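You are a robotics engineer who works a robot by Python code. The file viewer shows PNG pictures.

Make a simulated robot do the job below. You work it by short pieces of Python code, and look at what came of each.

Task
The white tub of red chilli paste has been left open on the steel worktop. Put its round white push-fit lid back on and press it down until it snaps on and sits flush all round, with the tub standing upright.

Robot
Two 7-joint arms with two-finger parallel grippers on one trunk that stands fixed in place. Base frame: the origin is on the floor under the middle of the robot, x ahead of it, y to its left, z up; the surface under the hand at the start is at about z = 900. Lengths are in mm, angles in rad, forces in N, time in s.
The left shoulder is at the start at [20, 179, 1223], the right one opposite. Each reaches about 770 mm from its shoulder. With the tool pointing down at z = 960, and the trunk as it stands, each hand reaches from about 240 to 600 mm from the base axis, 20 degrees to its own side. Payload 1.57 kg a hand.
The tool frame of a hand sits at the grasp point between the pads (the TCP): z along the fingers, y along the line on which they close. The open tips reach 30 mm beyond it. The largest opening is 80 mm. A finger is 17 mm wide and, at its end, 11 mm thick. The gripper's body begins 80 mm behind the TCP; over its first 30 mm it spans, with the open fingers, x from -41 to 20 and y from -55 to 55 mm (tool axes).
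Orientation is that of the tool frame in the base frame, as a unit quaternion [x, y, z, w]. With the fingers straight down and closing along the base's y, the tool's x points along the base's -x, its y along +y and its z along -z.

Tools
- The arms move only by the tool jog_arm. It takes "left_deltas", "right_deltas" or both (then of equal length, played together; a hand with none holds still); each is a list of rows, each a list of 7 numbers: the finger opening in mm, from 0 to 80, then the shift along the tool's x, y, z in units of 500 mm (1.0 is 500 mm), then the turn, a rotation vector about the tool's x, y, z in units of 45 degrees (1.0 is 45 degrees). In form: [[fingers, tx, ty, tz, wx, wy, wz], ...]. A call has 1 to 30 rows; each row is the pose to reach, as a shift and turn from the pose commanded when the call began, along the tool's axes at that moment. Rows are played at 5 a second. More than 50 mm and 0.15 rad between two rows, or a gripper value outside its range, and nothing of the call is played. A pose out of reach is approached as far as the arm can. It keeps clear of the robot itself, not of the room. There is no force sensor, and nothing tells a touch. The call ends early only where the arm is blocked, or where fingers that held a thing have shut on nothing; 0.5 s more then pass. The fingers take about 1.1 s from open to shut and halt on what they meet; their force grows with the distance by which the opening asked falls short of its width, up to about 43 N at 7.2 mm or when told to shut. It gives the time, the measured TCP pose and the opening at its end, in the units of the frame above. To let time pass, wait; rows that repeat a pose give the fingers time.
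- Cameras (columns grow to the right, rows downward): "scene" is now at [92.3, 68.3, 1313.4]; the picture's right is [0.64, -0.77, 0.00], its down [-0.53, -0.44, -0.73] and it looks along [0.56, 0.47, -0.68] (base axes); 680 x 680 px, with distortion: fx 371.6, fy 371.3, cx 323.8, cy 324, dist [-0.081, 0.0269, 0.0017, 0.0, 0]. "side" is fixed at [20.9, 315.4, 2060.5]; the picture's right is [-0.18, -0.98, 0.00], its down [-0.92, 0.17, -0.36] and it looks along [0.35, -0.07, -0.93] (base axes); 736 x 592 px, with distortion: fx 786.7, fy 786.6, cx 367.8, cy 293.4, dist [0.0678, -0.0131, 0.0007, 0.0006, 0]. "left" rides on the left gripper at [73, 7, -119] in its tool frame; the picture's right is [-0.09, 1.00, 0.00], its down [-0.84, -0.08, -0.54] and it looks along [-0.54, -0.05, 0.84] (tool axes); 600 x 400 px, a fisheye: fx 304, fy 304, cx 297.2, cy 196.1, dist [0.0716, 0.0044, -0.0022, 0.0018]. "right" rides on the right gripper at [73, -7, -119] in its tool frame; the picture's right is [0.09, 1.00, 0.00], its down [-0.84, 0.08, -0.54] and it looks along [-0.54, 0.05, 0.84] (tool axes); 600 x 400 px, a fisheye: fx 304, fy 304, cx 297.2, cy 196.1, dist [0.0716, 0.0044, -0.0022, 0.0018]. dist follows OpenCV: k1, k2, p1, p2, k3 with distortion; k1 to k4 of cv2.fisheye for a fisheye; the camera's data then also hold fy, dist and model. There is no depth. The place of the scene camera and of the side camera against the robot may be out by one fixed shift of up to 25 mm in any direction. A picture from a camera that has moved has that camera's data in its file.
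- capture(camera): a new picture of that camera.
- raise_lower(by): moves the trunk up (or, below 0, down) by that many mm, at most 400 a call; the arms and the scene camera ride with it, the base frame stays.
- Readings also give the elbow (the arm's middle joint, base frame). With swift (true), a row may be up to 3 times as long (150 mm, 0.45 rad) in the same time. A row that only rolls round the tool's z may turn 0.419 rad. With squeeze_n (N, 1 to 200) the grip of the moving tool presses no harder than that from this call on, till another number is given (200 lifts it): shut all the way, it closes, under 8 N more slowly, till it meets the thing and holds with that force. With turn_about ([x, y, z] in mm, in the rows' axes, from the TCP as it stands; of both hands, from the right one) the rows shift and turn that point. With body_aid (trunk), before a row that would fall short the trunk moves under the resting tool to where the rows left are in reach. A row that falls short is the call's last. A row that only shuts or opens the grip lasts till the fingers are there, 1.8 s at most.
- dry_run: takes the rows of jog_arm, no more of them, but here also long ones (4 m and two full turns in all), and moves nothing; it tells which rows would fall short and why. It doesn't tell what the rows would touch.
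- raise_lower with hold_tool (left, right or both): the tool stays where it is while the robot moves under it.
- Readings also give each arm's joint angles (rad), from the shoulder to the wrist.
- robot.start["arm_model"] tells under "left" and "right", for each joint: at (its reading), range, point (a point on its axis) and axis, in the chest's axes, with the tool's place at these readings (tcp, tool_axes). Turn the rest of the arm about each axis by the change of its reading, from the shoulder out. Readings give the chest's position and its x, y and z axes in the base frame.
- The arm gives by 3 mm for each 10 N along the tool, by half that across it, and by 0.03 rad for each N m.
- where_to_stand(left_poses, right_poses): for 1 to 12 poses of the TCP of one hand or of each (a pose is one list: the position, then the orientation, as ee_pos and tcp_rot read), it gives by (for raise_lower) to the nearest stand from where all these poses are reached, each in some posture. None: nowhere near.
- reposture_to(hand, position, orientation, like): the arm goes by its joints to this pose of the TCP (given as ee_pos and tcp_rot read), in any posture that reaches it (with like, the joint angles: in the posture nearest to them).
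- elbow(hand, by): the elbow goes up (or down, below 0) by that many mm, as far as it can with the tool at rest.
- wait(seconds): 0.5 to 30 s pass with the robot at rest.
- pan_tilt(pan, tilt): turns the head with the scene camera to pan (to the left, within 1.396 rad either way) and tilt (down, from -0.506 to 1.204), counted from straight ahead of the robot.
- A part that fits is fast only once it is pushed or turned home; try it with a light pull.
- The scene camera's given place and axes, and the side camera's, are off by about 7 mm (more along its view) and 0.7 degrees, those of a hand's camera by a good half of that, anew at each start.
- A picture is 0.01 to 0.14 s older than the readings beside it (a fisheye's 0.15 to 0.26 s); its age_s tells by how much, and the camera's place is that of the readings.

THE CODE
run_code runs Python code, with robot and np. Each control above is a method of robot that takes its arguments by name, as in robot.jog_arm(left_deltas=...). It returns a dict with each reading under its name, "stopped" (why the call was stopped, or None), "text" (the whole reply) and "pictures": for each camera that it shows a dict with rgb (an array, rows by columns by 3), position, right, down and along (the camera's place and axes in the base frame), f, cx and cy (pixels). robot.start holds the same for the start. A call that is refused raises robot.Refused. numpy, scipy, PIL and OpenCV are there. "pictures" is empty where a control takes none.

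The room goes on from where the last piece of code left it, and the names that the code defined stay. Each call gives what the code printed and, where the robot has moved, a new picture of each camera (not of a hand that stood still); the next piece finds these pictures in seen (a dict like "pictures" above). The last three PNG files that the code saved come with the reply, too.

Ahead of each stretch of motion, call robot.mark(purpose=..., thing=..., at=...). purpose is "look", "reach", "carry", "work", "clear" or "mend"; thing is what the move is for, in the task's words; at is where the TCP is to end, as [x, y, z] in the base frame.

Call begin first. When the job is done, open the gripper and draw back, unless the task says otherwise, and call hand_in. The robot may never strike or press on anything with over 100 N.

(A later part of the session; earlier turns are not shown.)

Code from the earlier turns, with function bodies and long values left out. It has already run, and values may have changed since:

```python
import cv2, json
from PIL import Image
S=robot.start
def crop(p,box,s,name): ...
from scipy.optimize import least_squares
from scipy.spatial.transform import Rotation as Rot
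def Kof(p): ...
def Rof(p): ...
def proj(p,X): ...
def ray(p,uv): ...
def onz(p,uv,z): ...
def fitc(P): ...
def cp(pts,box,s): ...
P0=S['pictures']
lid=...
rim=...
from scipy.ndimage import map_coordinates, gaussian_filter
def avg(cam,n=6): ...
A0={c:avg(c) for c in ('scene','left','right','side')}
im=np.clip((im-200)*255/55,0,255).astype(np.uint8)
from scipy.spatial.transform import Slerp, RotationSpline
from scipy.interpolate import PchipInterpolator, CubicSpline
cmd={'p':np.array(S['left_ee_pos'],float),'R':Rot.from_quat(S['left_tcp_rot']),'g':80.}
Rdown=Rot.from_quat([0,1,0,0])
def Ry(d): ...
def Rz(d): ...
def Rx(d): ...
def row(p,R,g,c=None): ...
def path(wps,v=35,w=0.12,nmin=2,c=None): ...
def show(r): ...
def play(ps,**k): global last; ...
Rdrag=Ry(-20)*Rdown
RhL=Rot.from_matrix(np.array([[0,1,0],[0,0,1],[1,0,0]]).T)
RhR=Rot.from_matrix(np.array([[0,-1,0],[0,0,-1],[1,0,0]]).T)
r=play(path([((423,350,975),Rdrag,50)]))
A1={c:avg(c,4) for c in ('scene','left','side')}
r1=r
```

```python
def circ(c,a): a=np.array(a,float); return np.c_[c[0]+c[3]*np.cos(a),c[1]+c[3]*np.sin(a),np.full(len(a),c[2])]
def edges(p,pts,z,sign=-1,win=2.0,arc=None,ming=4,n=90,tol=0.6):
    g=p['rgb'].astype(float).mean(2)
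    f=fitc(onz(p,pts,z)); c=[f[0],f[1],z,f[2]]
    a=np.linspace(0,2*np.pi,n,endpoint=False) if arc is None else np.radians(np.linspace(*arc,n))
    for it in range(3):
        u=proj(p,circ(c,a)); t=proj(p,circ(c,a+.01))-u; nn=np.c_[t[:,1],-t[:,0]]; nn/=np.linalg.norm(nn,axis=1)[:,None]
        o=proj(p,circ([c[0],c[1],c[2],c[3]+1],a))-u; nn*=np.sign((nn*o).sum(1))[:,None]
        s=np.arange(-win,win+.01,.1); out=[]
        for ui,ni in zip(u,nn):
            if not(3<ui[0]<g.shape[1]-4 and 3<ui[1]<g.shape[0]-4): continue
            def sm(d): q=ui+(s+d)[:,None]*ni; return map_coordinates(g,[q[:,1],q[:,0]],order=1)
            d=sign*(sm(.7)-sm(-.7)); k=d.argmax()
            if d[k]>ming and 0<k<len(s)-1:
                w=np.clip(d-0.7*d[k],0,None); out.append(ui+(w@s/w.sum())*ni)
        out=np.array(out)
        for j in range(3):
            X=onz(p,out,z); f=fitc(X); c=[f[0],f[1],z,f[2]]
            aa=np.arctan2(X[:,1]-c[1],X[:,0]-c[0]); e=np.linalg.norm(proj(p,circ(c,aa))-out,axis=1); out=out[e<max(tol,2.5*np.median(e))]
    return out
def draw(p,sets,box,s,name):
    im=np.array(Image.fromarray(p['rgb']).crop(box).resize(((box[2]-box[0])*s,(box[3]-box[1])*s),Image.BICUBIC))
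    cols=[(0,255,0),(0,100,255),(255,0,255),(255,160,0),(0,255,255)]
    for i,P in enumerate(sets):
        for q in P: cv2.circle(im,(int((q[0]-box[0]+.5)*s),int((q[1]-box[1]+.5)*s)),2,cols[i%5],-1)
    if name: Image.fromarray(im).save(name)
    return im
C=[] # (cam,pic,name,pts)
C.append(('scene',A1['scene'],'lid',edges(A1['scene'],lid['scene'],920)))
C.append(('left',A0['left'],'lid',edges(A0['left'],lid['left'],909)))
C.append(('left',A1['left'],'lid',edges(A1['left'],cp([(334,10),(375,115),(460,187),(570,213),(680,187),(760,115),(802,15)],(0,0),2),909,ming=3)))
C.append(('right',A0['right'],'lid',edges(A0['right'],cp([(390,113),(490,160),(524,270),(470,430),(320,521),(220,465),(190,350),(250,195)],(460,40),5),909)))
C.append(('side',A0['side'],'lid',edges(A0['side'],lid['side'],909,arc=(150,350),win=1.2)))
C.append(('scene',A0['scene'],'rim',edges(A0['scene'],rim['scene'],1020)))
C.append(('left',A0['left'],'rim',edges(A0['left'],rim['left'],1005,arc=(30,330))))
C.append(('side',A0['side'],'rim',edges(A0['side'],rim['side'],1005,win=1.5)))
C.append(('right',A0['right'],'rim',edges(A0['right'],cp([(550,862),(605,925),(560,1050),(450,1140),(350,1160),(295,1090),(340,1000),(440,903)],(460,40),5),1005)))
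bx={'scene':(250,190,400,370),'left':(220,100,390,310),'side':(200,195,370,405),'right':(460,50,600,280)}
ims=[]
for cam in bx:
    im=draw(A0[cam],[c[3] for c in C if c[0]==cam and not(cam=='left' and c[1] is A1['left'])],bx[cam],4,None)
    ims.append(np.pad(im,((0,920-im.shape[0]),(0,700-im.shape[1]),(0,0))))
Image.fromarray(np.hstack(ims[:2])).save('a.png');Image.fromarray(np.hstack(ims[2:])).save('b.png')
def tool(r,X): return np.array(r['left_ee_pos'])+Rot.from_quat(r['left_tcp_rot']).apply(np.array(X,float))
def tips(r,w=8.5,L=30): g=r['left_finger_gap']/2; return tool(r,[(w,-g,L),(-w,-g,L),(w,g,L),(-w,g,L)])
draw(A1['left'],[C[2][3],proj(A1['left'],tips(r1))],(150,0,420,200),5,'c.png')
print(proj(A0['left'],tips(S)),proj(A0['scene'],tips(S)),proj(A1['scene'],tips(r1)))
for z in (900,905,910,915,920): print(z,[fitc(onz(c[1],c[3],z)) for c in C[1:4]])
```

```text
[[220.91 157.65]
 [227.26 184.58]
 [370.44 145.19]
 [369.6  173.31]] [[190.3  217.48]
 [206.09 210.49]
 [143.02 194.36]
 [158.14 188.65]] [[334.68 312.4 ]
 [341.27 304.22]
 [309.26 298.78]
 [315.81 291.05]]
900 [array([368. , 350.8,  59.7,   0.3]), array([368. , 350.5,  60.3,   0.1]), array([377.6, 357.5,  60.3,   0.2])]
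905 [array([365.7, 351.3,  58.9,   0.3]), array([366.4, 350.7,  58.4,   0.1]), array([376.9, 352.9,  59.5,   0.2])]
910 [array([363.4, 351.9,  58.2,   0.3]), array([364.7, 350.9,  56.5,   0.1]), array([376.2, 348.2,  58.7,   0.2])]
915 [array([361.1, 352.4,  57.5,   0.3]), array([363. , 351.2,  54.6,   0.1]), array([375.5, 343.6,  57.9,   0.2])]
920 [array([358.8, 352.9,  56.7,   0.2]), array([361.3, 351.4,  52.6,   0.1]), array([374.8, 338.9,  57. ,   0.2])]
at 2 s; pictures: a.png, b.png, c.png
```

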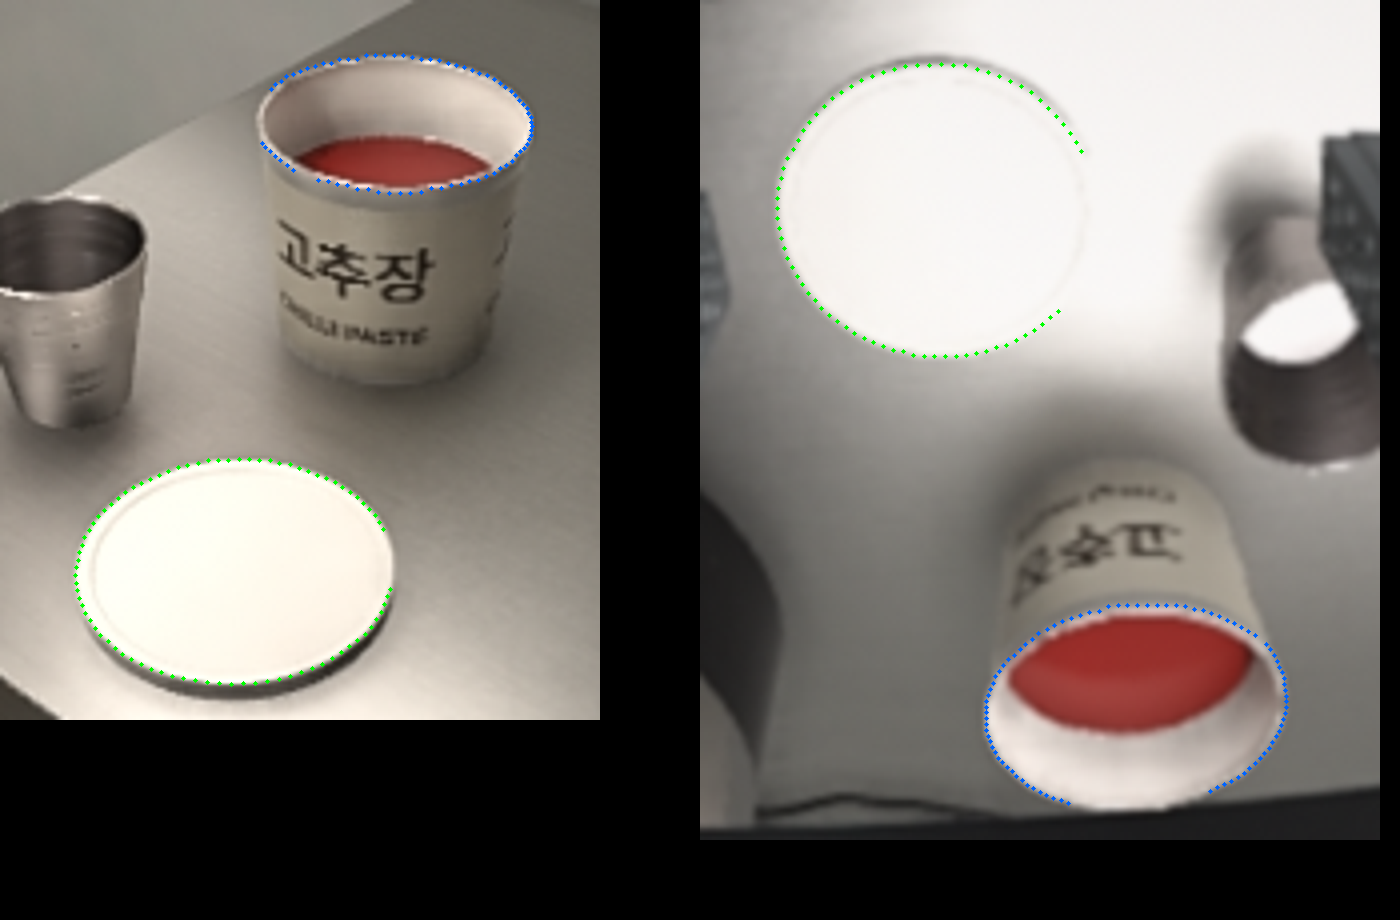

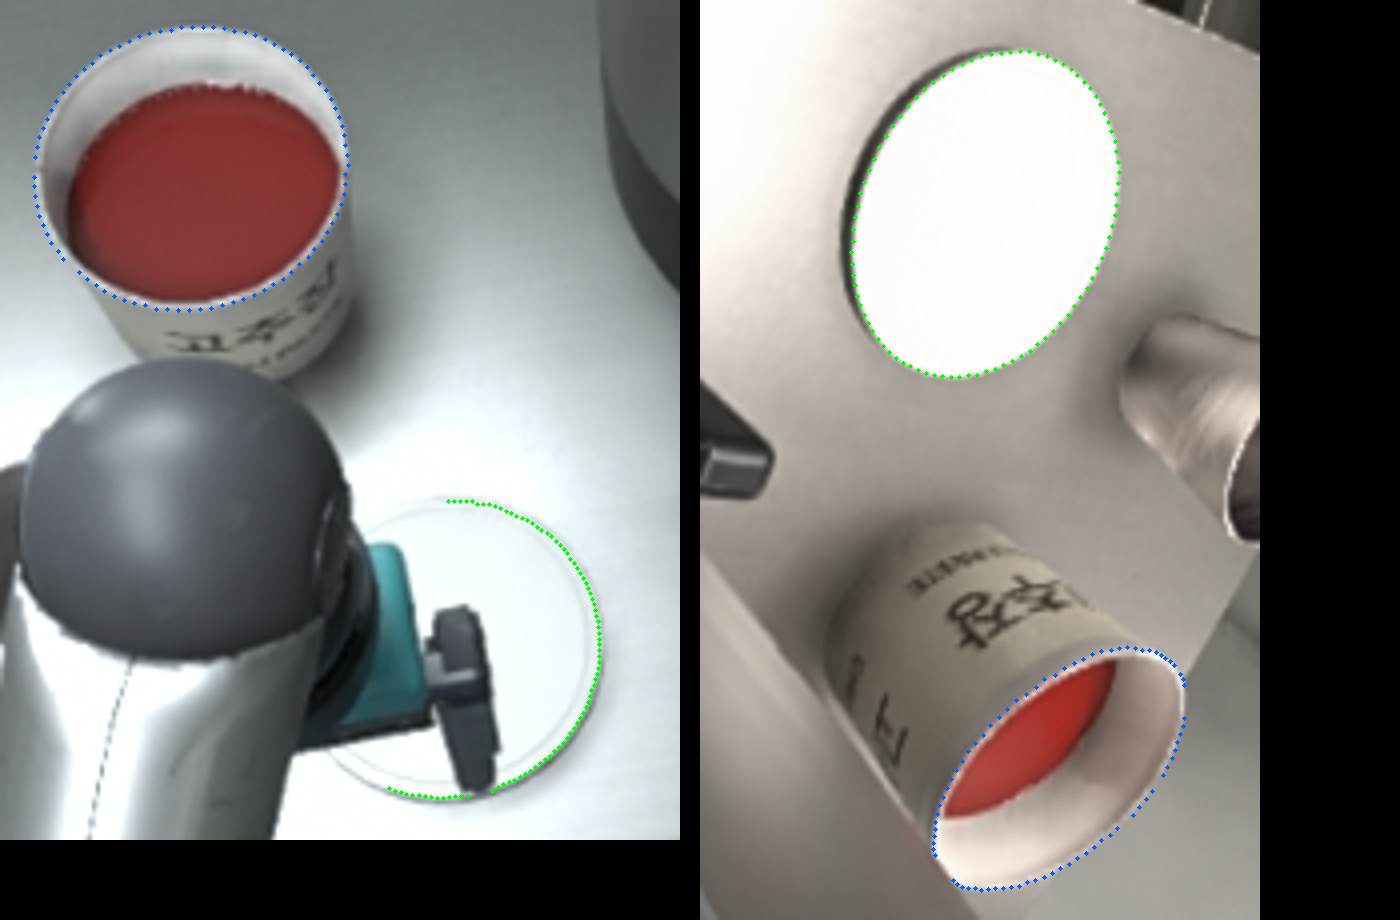

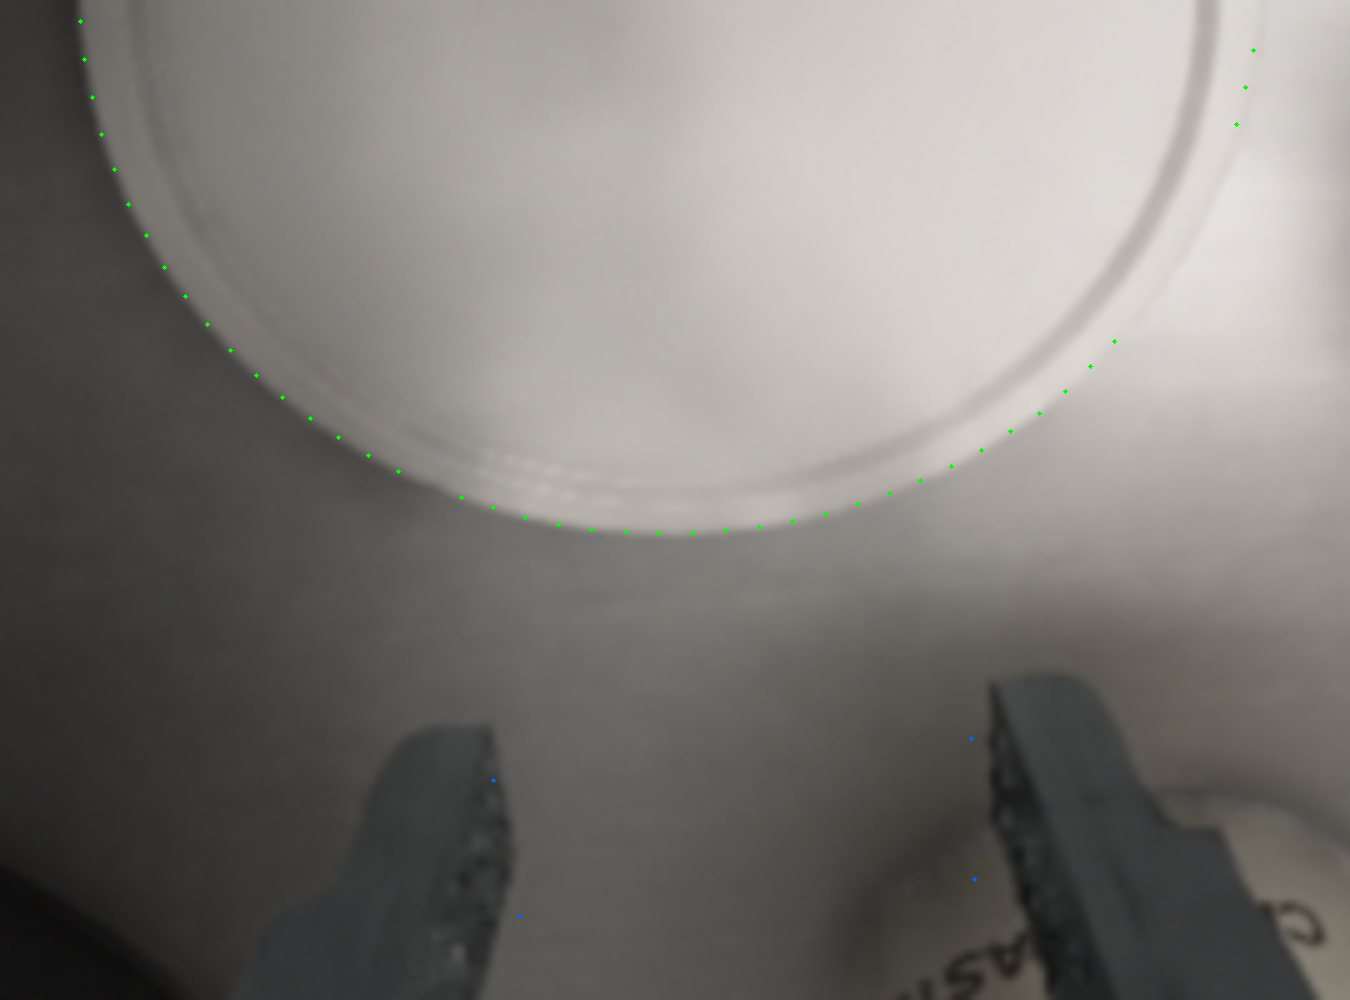

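```python
def patches(items,name,h=12,s=12,ncol=4):
    ims=[]
    for p,(u,v) in items:
        u=int(round(u));v=int(round(v))
        im=np.array(Image.fromarray(p['rgb']).crop((u-h,v-h,u+h+1,v+h+1)).resize(((2*h+1)*s,)*2,Image.BICUBIC)).astype(float)
        im=((im-im.min())/(im.max()-im.min()+1))**.7*255; im=im.astype(np.uint8).copy()
        c=int((h+.5)*s); cv2.drawMarker(im,(c,c),(255,0,0),cv2.MARKER_CROSS,10,1); cv2.putText(im,f'{u},{v}',(3,14),0,.5,(0,255,0),1); ims.append(im)
    while len(ims)%ncol: ims.append(ims[0]*0)
    Image.fromarray(np.vstack([np.hstack(ims[i:i+ncol]) for i in range(0,len(ims),ncol)])).save(name)
patches([(A0['scene'],q) for q in [(163,295),(572,587),(369,182)]]+[(A0['left'],q) for q in [(454,83),(46,133)]]+[(A0['side'],q) for q in [(145,450),(585,364),(111,95)]],'a.png')
crop(A0['left'],(0,0,600,400),2,'b.png');crop(A0['right'],(0,0,600,400),2,'c.png')
```

```text
at 2 s; pictures: a.png, b.png, c.png
```

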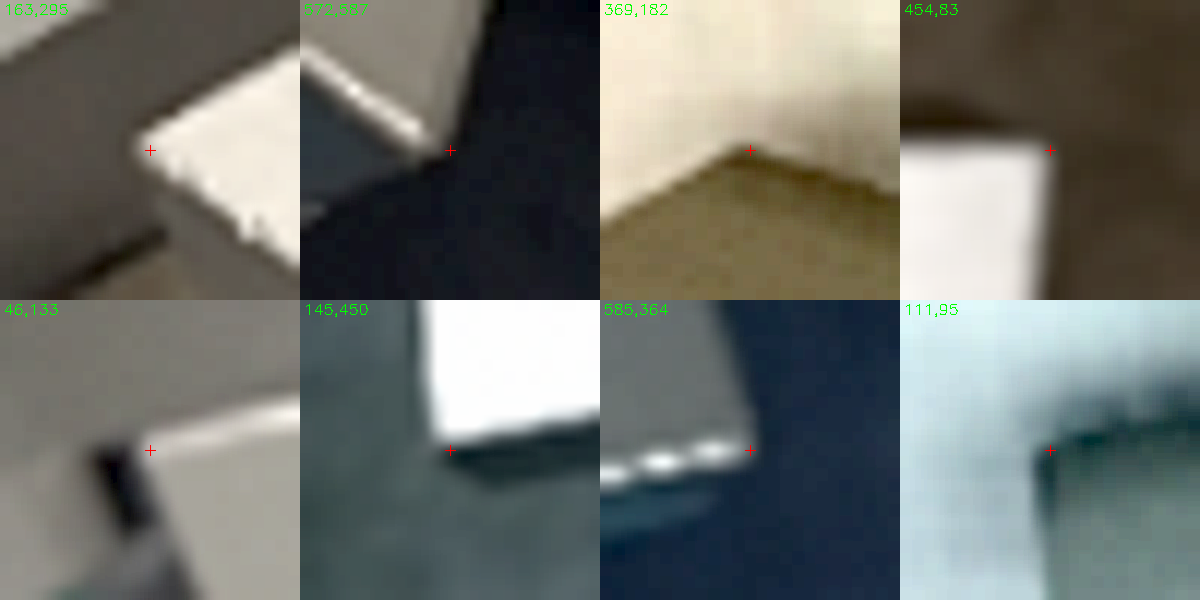

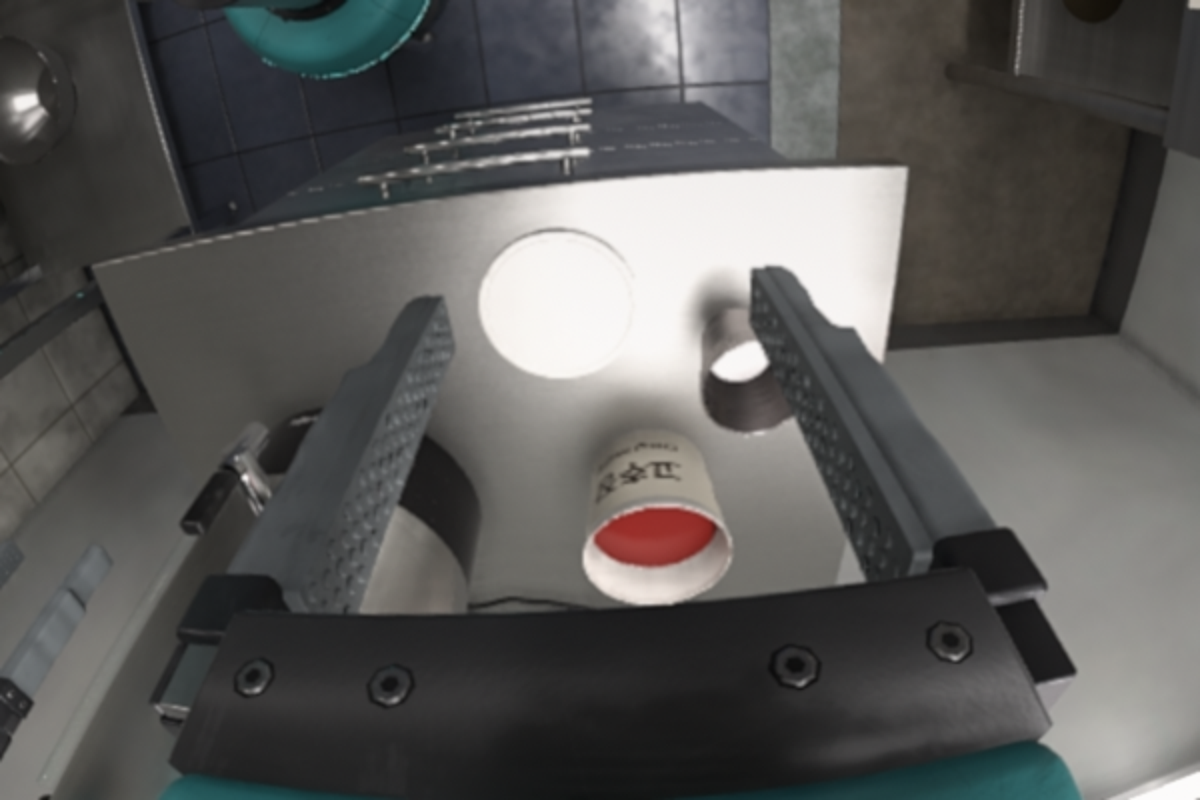

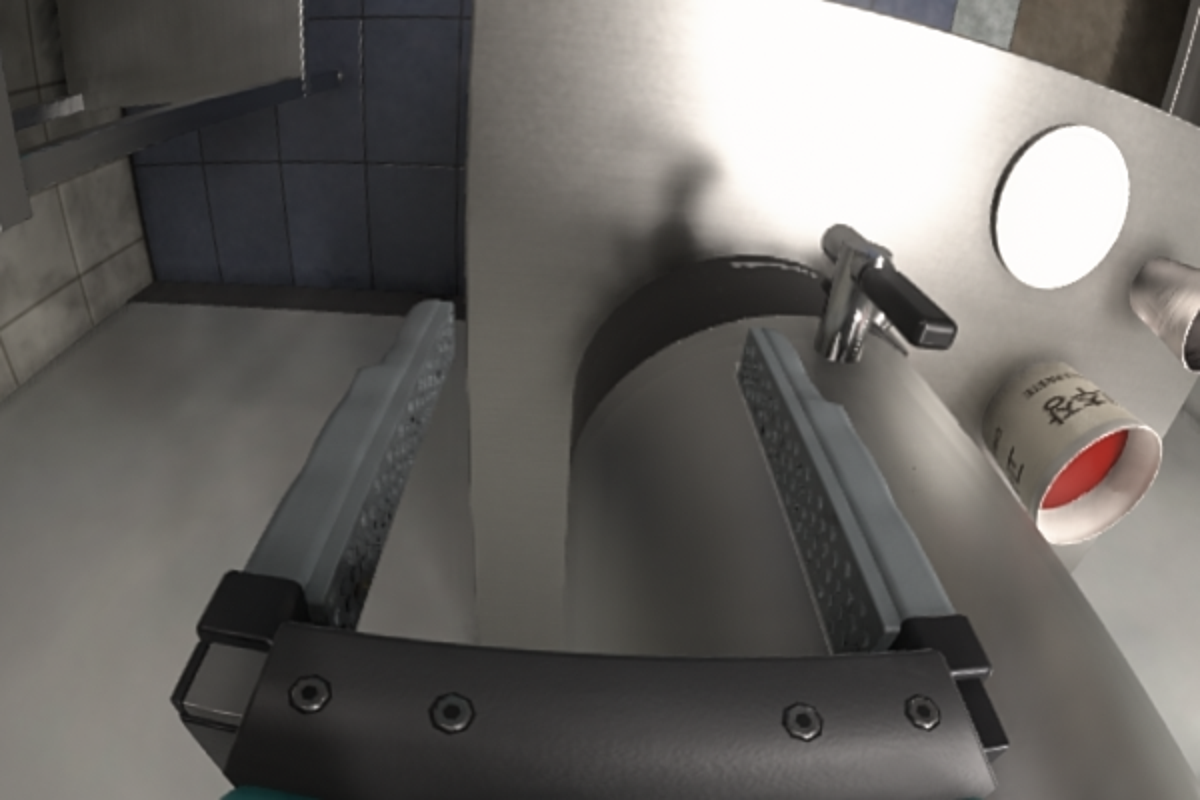

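```python
def pose(r,h='left'): return (np.array(r[h+'_ee_pos'],float),Rot.from_quat(r[h+'_tcp_rot']),r[h+'_finger_gap'])
T=[] # cam,pic,pose,(sx,sy),uv
def addT(cam,p,ps,d,box,s):
    for k,uv in d.items(): T.append((cam,p,ps,k,cp([uv],box,s)[0]))
addT('left',A0['left'],pose(S),{(1,-1):(287,152),(-1,-1):(311,255),(1,1):(903,98),(-1,1):(901,205)},(150,110),4)
addT('left',A1['left'],pose(r1),{(1,-1):(492,725),(-1,-1):(516,855),(1,1):(990,681),(-1,1):(991,815)},(150,0),5)
addT('scene',A0['scene'],pose(S),{(1,1):(315,867),(-1,1):(389,843),(1,-1):(570,975)},(90,0),5)
addT('scene',A1['scene'],pose(r1),{(1,1):(500,537),(-1,1):(529,502),(1,-1):(636,608)},(220,180),5)
addT('right',A0['right'],pose(S,'right'),{(1,-1):(453,302),(-1,-1):(454,356),(1,1):(750,328),(-1,1):(736,378)},(0,0),2)
PT=[('scene',A0['scene'],'FL',(161.6,294.3)),('scene',A0['scene'],'FR',(571,587.3)),('scene',A0['scene'],'BL',(368.3,181.6)),
    ('left',A0['left'],'FL',(454,82.3)),('left',A0['left'],'FR',(45,132)),
    ('side',A0['side'],'FL',(143.8,449.5)),('side',A0['side'],'FR',(585.7,364.4)),('side',A0['side'],'BL',(109.7,94.5))]
LN=[('left',A0['left'],'F',cp([(250,230),(450,192),(650,174),(800,167)],(0,0),2)),('right',A0['right'],'F',cp([(825,0),(1000,48),(1150,106)],(0,0),2)),
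    ('right',A0['right'],'R',cp([(474,5),(467,200),(476,635)],(0,0),2)),('left',A1['left'],'L',cp([(1078,395),(945,550)],(0,0),2))]
par={'scene':np.zeros(6),'side':np.zeros(6),'left':np.zeros(6),'right':np.zeros(6),'lid':np.array([366,351,908,58.]),'rim':np.array([528,410,1005,56.]),
     'tab':np.array([278,605,-55,900,900.,0]),'wL':np.array([8.,30])}
def corr(p,e):
    q=dict(p); R=Rof(p); q['position']=p['position']+e[:3]@R; Rn=Rot.from_rotvec(np.radians(e[3:])).as_matrix().T@R
    q['right'],q['down'],q['along']=Rn; return q
def cres(q,pts,c):
    a=np.linspace(0,2*np.pi,361); u=proj(q,circ(c,a)); k=np.argmin(((pts[:,None]-u[None,:-1])**2).sum(2),1)
    t=u[k+1]-u[k]; t/=np.linalg.norm(t,axis=1)[:,None]; d=pts-u[k]; return d[:,0]*t[:,1]-d[:,1]*t[:,0]
def corners(t):
    R=Rz(t[5]); o=np.array([t[0],350,t[4]])
    return {k:o+R.apply(np.array(v)-o) for k,v in {'FL':(t[0],t[1],t[4]),'FR':(t[0],t[2],t[4]),'BL':(t[3],t[1],t[4]),'BR':(t[3],t[2],t[4])}.items()}
EXTRA=[]
def resid(P,verb=False):
    o=[P['scene']/[15,15,15,.6,.6,.6],P['side']/[15,15,15,.6,.6,.6],P['left']/[3,3,4,.35,.35,.35],P['right']/[3,3,4,.35,.35,.35],(P['wL']-[8.2,30])/[.5,.7]]
    for cam,p,nm,pts in C:
        e=cres(corr(p,P[cam]),pts,P[nm]); o.append(e/.3*np.sqrt(6/len(e)))
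        if verb: print(cam,nm,round(e.mean(),2),round(e.std(),2))
    for cam,p,ps,k,uv in T:
        e=proj(corr(p,P[cam]),ps[0]+ps[1].apply([k[0]*P['wL'][0],k[1]*ps[2]/2,P['wL'][1]]))[0]-uv; o.append(e/.8)
        if verb: print(cam,k,e)
    cs=corners(P['tab'])
    for cam,p,nm,uv in PT:
        e=proj(corr(p,P[cam]),cs[nm] if nm in cs else P[nm])[0]-uv; o.append(e/.6)
        if verb: print(cam,nm,e)
    for cam,p,nm,pts in LN:
        a,b={'F':('FL','FR'),'R':('FR','BR'),'L':('FL','BL')}[nm]; q=corr(p,P[cam]); n=np.cross(cs[a]-q['position'],cs[b]-q['position']); e=ray(q,pts)@n/np.linalg.norm(n)*q['f']; o.append(e/1.)
        if verb: print(cam,nm,e)
    for f in EXTRA: o.append(np.atleast_1d(f(P)))
    return np.concatenate(o)
def solve(verb=True):
    ks=list(par); ix=np.cumsum([0]+[len(par[k]) for k in ks]); un=lambda x:{k:x[a:b] for k,a,b in zip(ks,ix[:-1],ix[1:])}
    x0=np.concatenate([par[k] for k in ks])
    def jac(x):
        f0=resid(un(x)); return np.array([(resid(un(x+1e-3*e))-f0)/1e-3 for e in np.eye(len(x))]).T
    s=least_squares(lambda x:resid(un(x)),x0,jac=jac,max_nfev=15); par.update(un(s.x)); sd=un(np.sqrt(np.diag(np.linalg.inv(s.jac.T@s.jac))))
    resid(par,verb); print('cost',s.cost)
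    for k in ks: print(k,par[k],'+-',sd[k])
solve()
```

```text
scene lid -0.12 0.16
left lid -0.09 0.21
left lid 0.04 0.39
right lid -0.23 0.11
side lid 0.21 0.36
scene rim -0.02 0.28
left rim -0.22 0.24
side rim 0.17 0.24
right rim -0.07 0.36
left (1, -1) [ 0.19 -0.53]
left (-1, -1) [ 0.21 -0.21]
left (1, 1) [-1.52 -0.24]
left (-1, 1) [-1.77  0.24]
left (1, -1) [1.35 0.21]
left (-1, -1) [1.51 0.61]
left (1, 1) [-0.8   0.23]
left (-1, 1) [-0.42  0.59]
scene (1, 1) [-0.48 -0.47]
scene (-1, 1) [-0.68 -0.81]
scene (1, -1) [-0.43  0.35]
scene (1, 1) [-0.34  0.06]
scene (-1, 1) [ 0.08 -0.27]
scene (1, -1) [-1.03 -0.32]
right (1, -1) [0.53 0.52]
right (-1, -1) [ 0.7  -0.76]
right (1, 1) [-0.94 -0.17]
right (-1, 1) [ 0.1 -0.6]
scene FL [-0.36  0.15]
scene FR [-0.21 -0.26]
scene BL [-0.2  -0.73]
left FL [-0.53  0.3 ]
left FR [-0.19  0.48]
side FL [-0.8   0.72]
side FR [-0.72  0.68]
side BL [0.54 0.03]
left F [-0.09  2.21  0.73  0.21]
right F [-0.4  -0.52 -1.01]
right R [-2.37 -1.38  1.33]
left L [-0.54 -1.31]
cost 68.50848765538498
scene [-15.66   8.63  14.22  -0.72  -0.    -0.23] +- [1.23 0.93 0.75 0.09 0.13 0.09]
side [-12.91  16.51  20.96   0.54   0.09   0.49] +- [2.61 2.69 1.77 0.13 0.13 0.11]
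left [-0.68  6.18  2.57 -0.12 -0.16  0.13] +- [0.23 0.3  0.5  0.05 0.05 0.11]
right [ 0.36 -4.23 -1.91  0.01  0.08  0.07] +- [0.44 0.55 0.8  0.14 0.12 0.09]
lid [371.56 349.43 909.18  58.47] +- [0.44 0.23 0.65 0.14]
rim [ 538.17  408.   1002.11   57.13] +- [0.7  0.23 0.71 0.14]
tab [282.05 606.81 -49.67 899.42 900.1    0.06] +- [0.54 0.93 0.87 2.2  1.12 0.1 ]
wL [ 7.93 28.64] +- [0.13 0.46]
at 2 s; pictures: none, as the robot has not moved
```

```python
r=robot.capture(camera='left'); print(r['text'])
print(r1['text'])
for p,rr in ((A0['left'],S),(A1['left'],r1)):
    ps=pose(rr); print(ps[1].inv().apply(p['position']-ps[0]), ps[1].inv().apply(Rof(p)).ravel()*100)
```

```text
taken
time: 2.5
left_ee_pos: [425.0, 350.1, 973.3]
left_tcp_rot: [0.0, 0.985, -0.001, 0.173]
left_finger_gap: 51.1
left_joint angles: [-0.757, 2.032, 0.325, 1.873, 1.536, -0.728, 0.646]
left_elbow: [134.7, 436.7, 1304.2]
right_ee_pos: [399.4, 29.1, 1144.2]
right_tcp_rot: [-0.001, 1.0, 0.001, -0.001]
right_finger_gap: 80.0
right_joint angles: [1.587, 0.162, -1.133, 1.484, 1.546, -2.011, 1.318]
right_elbow: [313.2, -201.6, 1241.5]
left joints allow a turn about the tool's z of: [3.665, -2.269]
trunk travel left (down, up): [-276.0, 294.0]
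chest position: [-0.6, -0.4, 1223.5]
chest axes: [[1.0, 0.0, 0.0], [0.0, 1.0, 0.0], [0.0, 0.0, 1.0]]
head pan, tilt: [0.693, 0.752]
[  74.2    7.1 -116.4] [ -9.02  99.6   -0.08 -83.69  -7.63 -54.2  -53.98  -4.83  84.04]
[  74.68    6.9  -117.07] [ -9.4   99.56  -0.12 -83.68  -7.97 -54.17 -53.95  -4.99  84.05]
at 2 s; pictures: none, as the robot has not moved
```

```python
robot.mark(purpose="reach",thing="round white push-fit lid",at=[430,349.4,934.5])
r=play(path([((429,349.5,955),Rdrag,50),((430,349.4,934.5),Rdrag,50)],v=16))
A2={c:avg(c,4) for c in ('scene','left')}; r2=r
def cc(p,cam): return corr(p,par[cam])
aa=np.linspace(0,2*np.pi,72)
draw(A2['left'],[proj(cc(A2['left'],'left'),circ(par['lid'],aa))],(100,0,500,300),3,'a.png')
crop(A2['scene'],(250,250,400,380),7,'b.png')
```

```text
t 3.9 stopped None pos [429.6, 349.3, 932.6] rot [0.001, 0.985, -0.001, 0.173] gap 51.1 
 q [-0.923, 2.087, 0.349, 1.813, 1.478, -0.604, 0.712] elbow [160.6, 429.4, 1293.8] chest [-0.6, -0.4, 1223.5]
 err [-0.4 -0.1 -1.9] [-0.09  0.08 -0.13]
at 4 s; pictures: scene, left, side, a.png, b.png
```

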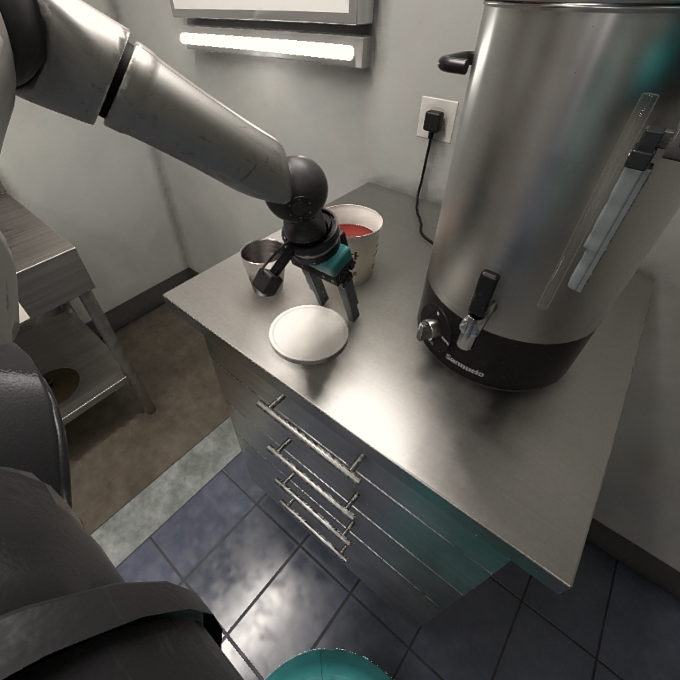

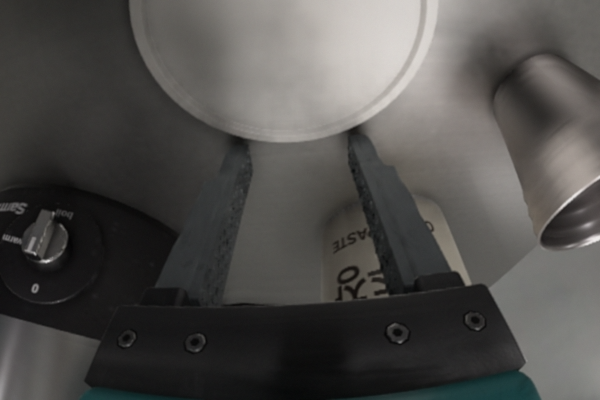

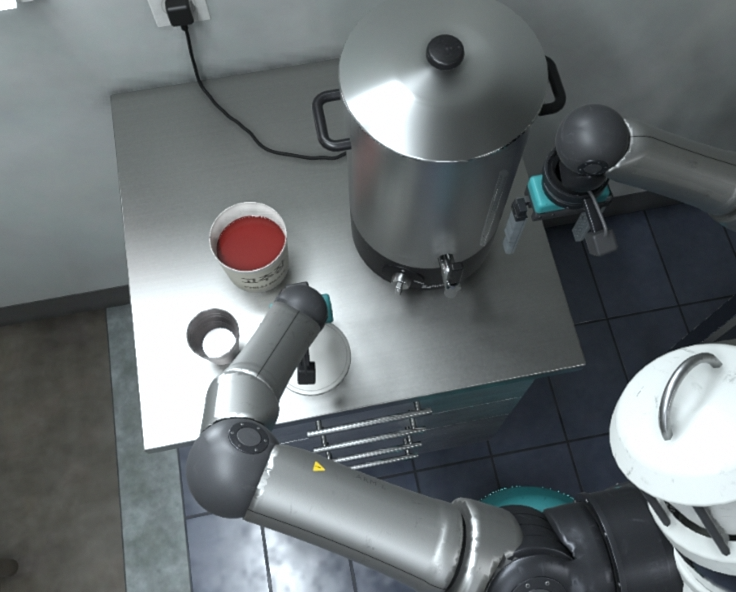

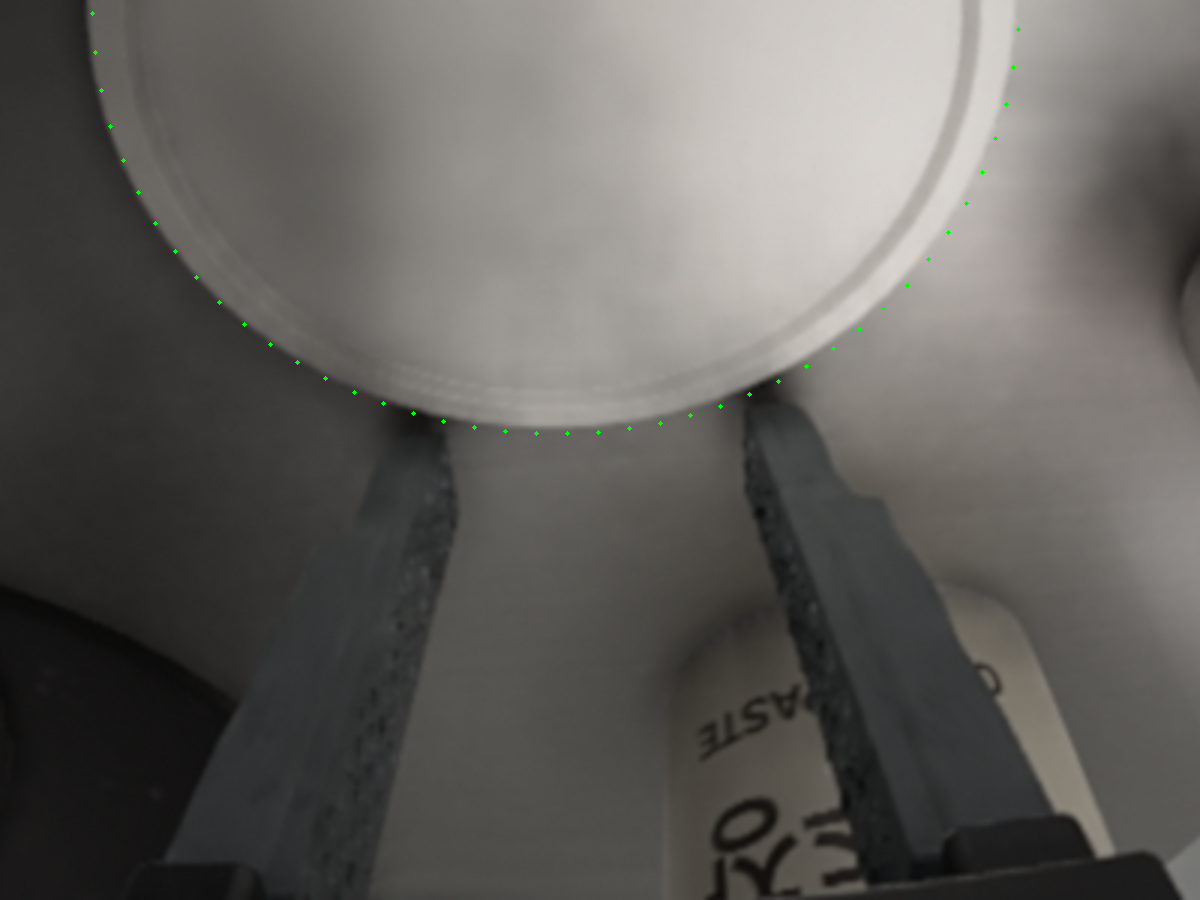

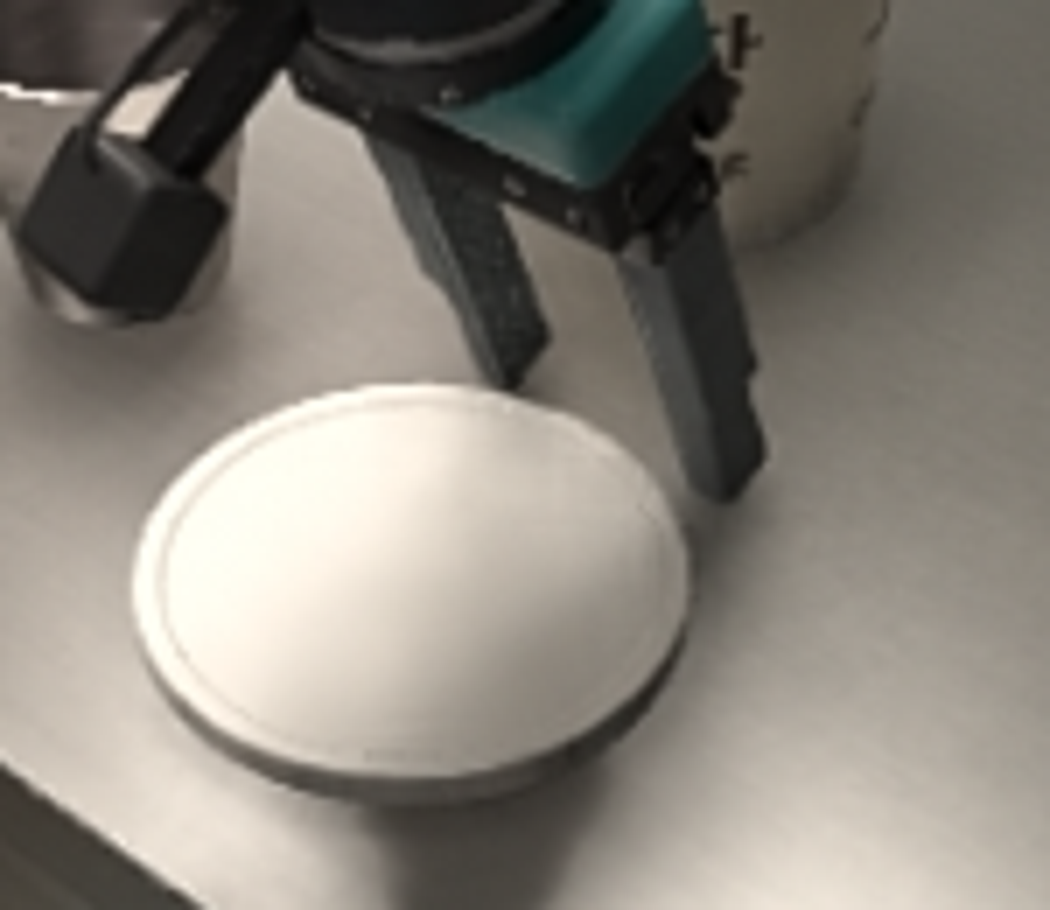

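```python
C.append(('left',A2['left'],'lid',edges(cc(A2['left'],'left'),cp([(88,15),(160,240),(350,385),(560,427),(780,372),(950,220),(1015,20)],(100,0),3),909,ming=3)))
addT('scene',A2['scene'],pose(r2),{(1,1):(512,392),(-1,1):(552,338)},(250,250),7)
robot.mark(purpose="work",thing="round white push-fit lid",at=[366.5,349.4,934.5])
r=play(path([((366.5,349.4,934.5),Rdrag,50)],v=10))
A3={c:avg(c,4) for c in ('scene','left','side')}; r3=r
crop(A3['scene'],(200,280,380,430),6,'b.png')
```

```text
t 6.0 stopped None pos [366.8, 349.7, 932.7] rot [0.0, 0.985, 0.0, 0.175] gap 51.1 
 q [-0.632, 1.841, 0.138, 2.07, 1.234, -0.752, 0.803] elbow [91.7, 458.9, 1269.7] chest [-0.6, -0.4, 1223.5]
 err [ 0.3  0.3 -1.8] [ 0.   -0.15  0.  ]
at 6 s; pictures: scene, left, side, b.png
```

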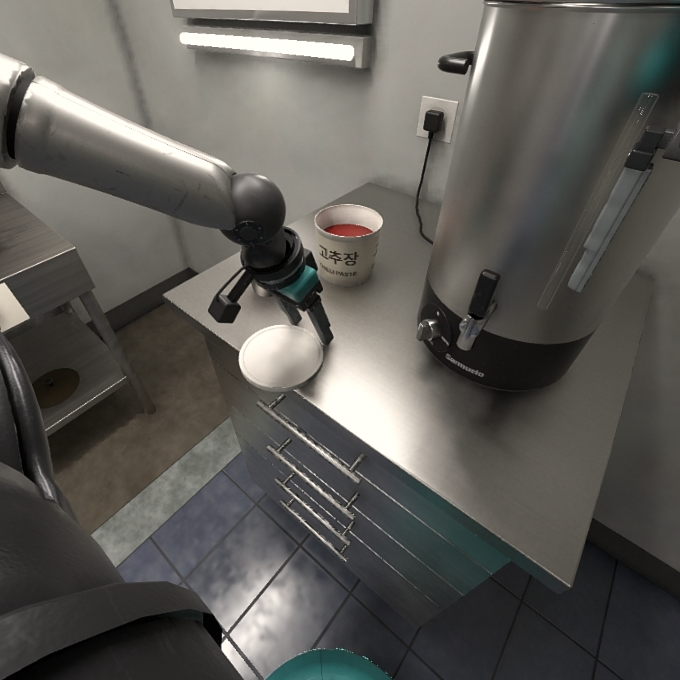

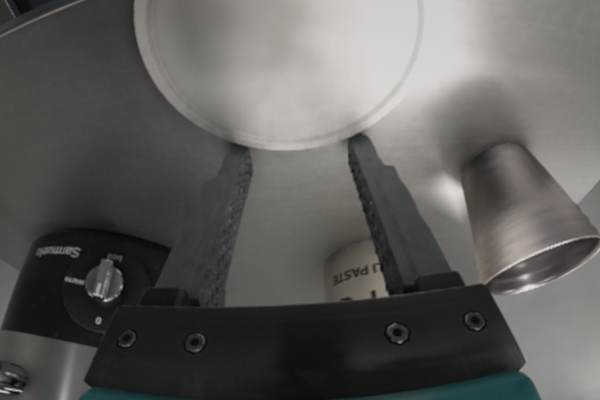

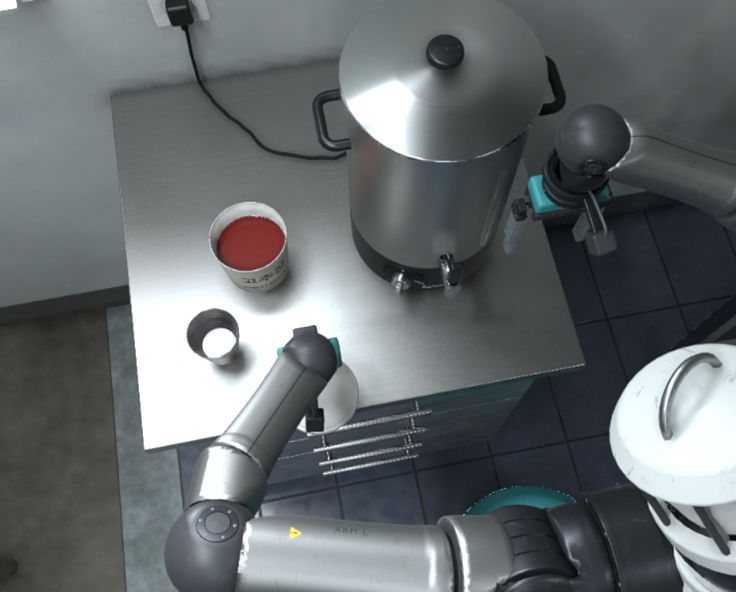

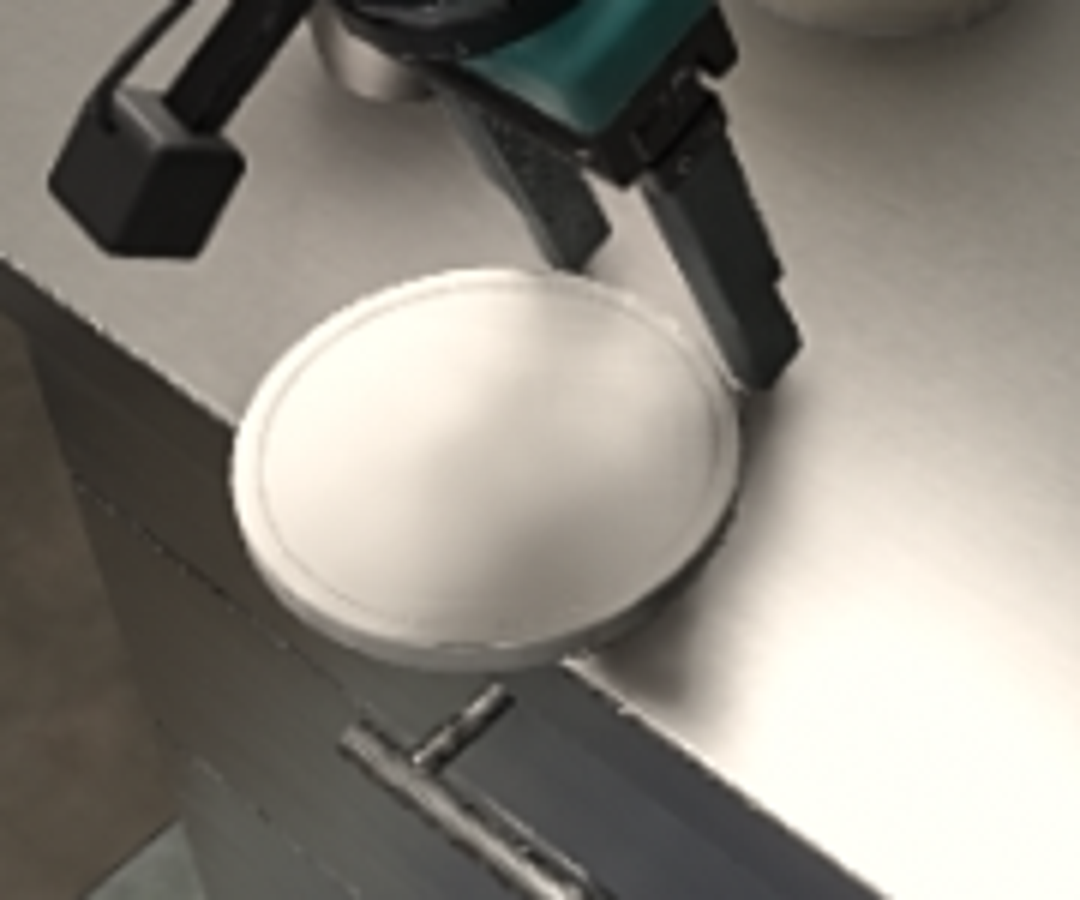

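```python
par['lid2']=np.array([314,349.5,909,58.5])
C.append(('scene',A3['scene'],'lid2',edges(cc(A3['scene'],'scene'),cp([(232,470),(310,325),(490,268),(660,315),(740,440),(660,590),(480,645),(310,600)],(200,280),6),909)))
C.append(('left',A3['left'],'lid2',edges(cc(A3['left'],'left'),np.array([(134,10),(152,75),(205,130),(285,150),(360,130),(412,85),(437,15)]),909,ming=3,arc=(-110,45),win=3)))
EXTRA.append(lambda P:(P['lid2'][2:]-P['lid'][2:])/.05)
solve(False)
def tri(obs):
    A=np.zeros((3,3));b=np.zeros(3)
    for q,uv in obs:
        v=ray(q,[uv])[0]; M=np.eye(3)-np.outer(v,v); A+=M; b+=M@q['position']
    return np.linalg.solve(A,b)
print('handle',tri([(cc(A0['scene'],'scene'),(258,402)),(cc(A0['left'],'left'),(295,76)),(cc(A0['side'],'side'),(307,433))]))
def body(g):
    pts=[(x,s*(g/2+t),z) for x in(-8.5,8.5) for s in(-1,1) for t,z in((0,30),(11,30),(16,0),(20,-80))]
    pts+=[(x,y,z) for x in(-45,25) for y in(-58,58) for z in(-80,-130)]+[(73+x,7+y,-125+z) for x in(-22,28) for y in(-22,22) for z in(-25,20)]
    return np.array(pts,float)
sl=Slerp([0,1],Rot.concatenate([Rdrag,RhR]))
ly=par['lid2'][1]
sw=path([((368,ly,958),sl(.02),50),((300,ly,985),sl(.5),44),((218,ly,955),sl(.9),36),((208,ly,907),RhR,34)],v=30,w=.125)
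print(len(sw))
for p,R,g in sw:
    B=p+R.apply(body(g)); m=B[:,0]>248; print(p,round(B[m,2].min(),1) if m.any() else None, round(B[:,0].max()))
print(robot.dry_run(left_deltas=[row(*x) for x in sw])['text'])
```

```text
cost 125.213219943507
scene [-13.74   8.63  13.18  -0.77  -0.22  -0.29] +- [0.45 0.87 0.73 0.08 0.06 0.1 ]
side [-13.14  17.83  20.5    0.57   0.14   0.32] +- [3.27 2.13 1.87 0.1  0.16 0.11]
left [-0.15  7.17  1.55  0.13 -0.3  -0.05] +- [0.21 0.48 0.6  0.06 0.04 0.1 ]
right [ 0.23 -3.94 -2.45  0.06  0.12 -0.1 ] +- [0.43 0.63 0.86 0.14 0.11 0.08]
lid [370.32 348.94 909.43  58.7 ] +- [0.42 0.2  0.73 0.11]
rim [ 536.66  407.81 1002.32   57.07] +- [0.67 0.36 0.77 0.14]
tab [280.72 605.38 -50.49 897.08 900.95   0.21] +- [0.54 0.95 0.79 2.09 1.17 0.1 ]
wL [ 7.96 28.41] +- [0.13 0.61]
lid2 [312.2  348.14 909.47  58.76] +- [0.43 0.22 0.73 0.12]
handle [279.52 378.1  799.89]
18
[367.4  348.73 946.38] 914.9 386
[367.91 348.14 959.66] 927.0 388
[364.96 348.14 966.87] 931.5 389
[358.5  348.14 972.71] 934.9 385
[349.34 348.14 977.29] 937.4 379
[338.3  348.14 980.7 ] 939.3 370
[326.2  348.14 983.06] 940.5 360
[313.85 348.14 984.45] 941.3 350
[302.08 348.14 984.99] 941.7 339
[290.13 348.14 984.47] 941.6 328
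[275.94 348.14 982.38] 940.4 313
[260.67 348.14 978.7 ] 938.2 298
[245.59 348.14 973.45] 934.8 282
[231.94 348.14 966.64] 930.3 267
[220.97 348.14 958.28] 927.3 255
[213.41 348.14 941.5 ] None 245
[209.6  348.14 918.82] None 240
[208.   348.14 907.  ] None 238
left hand would fall short: row 15, 16, 17, 18 (row 15: joint 2, 3 at its end (1 is at the shoulder); short by 11.0 mm and 0.087 rad; another posture of the arm reaches the last pose; with body_aid the robot looks for a place from which the rows are in reach)
at 6 s; pictures: scene, side
```

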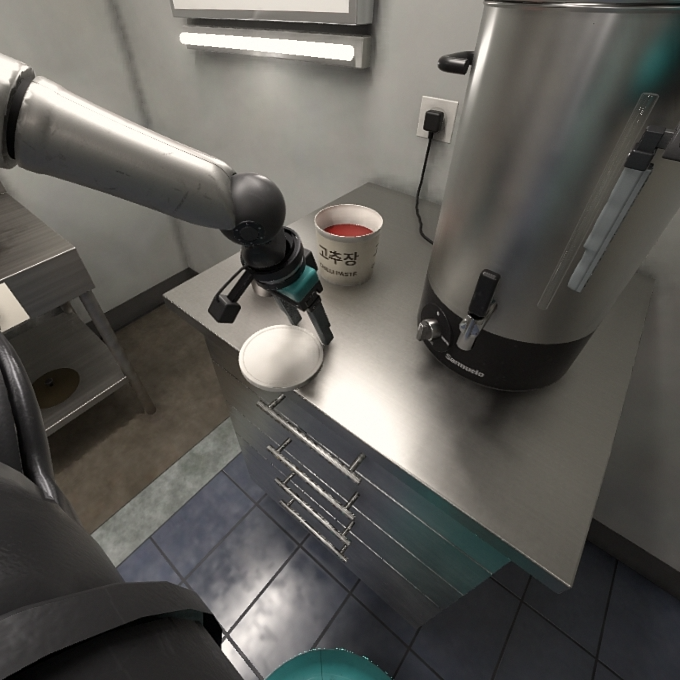

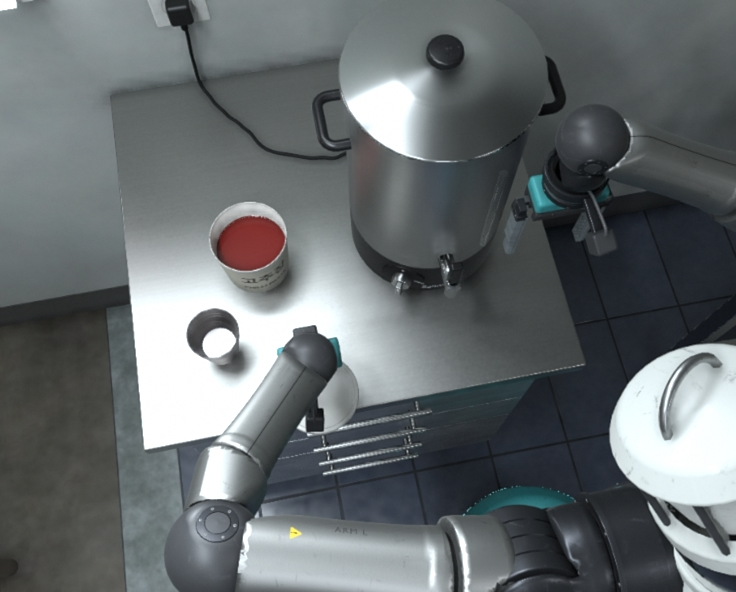

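```python
lc=par['lid2'].copy()
def swing(Rh,yaw,dy=0,zm=970,z2=945):
    Rg=Rz(yaw)*Rh; d=Rg.apply([0,0,1]); sl=Slerp([0,1],Rot.concatenate([Rdrag,Rg]))
    pre=np.r_[lc[:2],907]-d*104; mid=np.r_[lc[:2],z2]-d*98
    return path([((368,ly,955),sl(.02),50),((300,ly+dy,zm),sl(.5),42),(mid+[0,dy*.5,0],sl(.88),34),(pre,Rg,32)],v=30,w=.125),Rg,d
for nm,Rh in (('R',RhR),('L',RhL)):
  for yaw in (0,-10,-20,-30):
    for dy in (0,40):
        sw,Rg,d=swing(Rh,yaw,dy)
        more=[(np.r_[lc[:2],907]-d*76,Rg,32),(np.r_[lc[:2],1000]-d*76+[30,15,0],Rg,8),((380,400,1050),Rh,8),((452,408,1025),Ry(9)*Rh,8)]
        print(nm,yaw,dy,len(sw),robot.dry_run(left_deltas=[row(*x) for x in sw+more])['text'][:170])
```

```text
R 0 0 18 every row is in reach
R 0 40 18 every row is in reach
R -10 0 17 every row is in reach
R -10 40 17 left hand would fall short: row 14, 15, 16, 17, 18, 19, 20, 21 (row 14: joint 2, 5 at its end (1 is at the shoulder); short by 7.0 mm and 0.07 rad; another posture of the
R -20 0 17 left hand would fall short: row 16, 17, 18, 20, 21 (row 16: joint 2, 3, 5 at its end (1 is at the shoulder); short by 17.0 mm and 0.087 rad; another posture of the arm re
R -20 40 17 left hand would fall short: row 16, 17, 18, 20, 21 (row 16: joint 2, 3, 5 at its end (1 is at the shoulder); short by 15.0 mm and 0.07 rad; another posture of the arm rea
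R -30 0 16 left hand would fall short: row 17, 19, 20 (row 17: joint 2, 3 at its end (1 is at the shoulder); short by 20.0 mm and 0.0 rad; another posture of the arm reaches the las
R -30 40 16 left hand would fall short: row 17, 19, 20 (row 17: joint 2, 3 at its end (1 is at the shoulder); short by 20.0 mm and 0.0 rad; another posture of the arm reaches the las
L 0 0 18 left hand would fall short: row 8, 9, 10, 11, 12, 13, 14, 15, 16, 17 (row 8: joint 4 at its end (1 is at the shoulder); short by 11.0 mm and 0.105 rad; another posture of
L 0 40 18 every row is in reach
L -10 0 19 left hand would fall short: row 9, 10, 11, 12 (row 9: joint 4 at its end (1 is at the shoulder); short by 13.0 mm and 0.122 rad; another posture of the arm reaches the la
L -10 40 19 every row is in reach
L -20 0 20 every row is in reach
L -20 40 20 every row is in reach
L -30 0 20 every row is in reach
L -30 40 20 every row is in reach
at 6 s; pictures: scene, side
```

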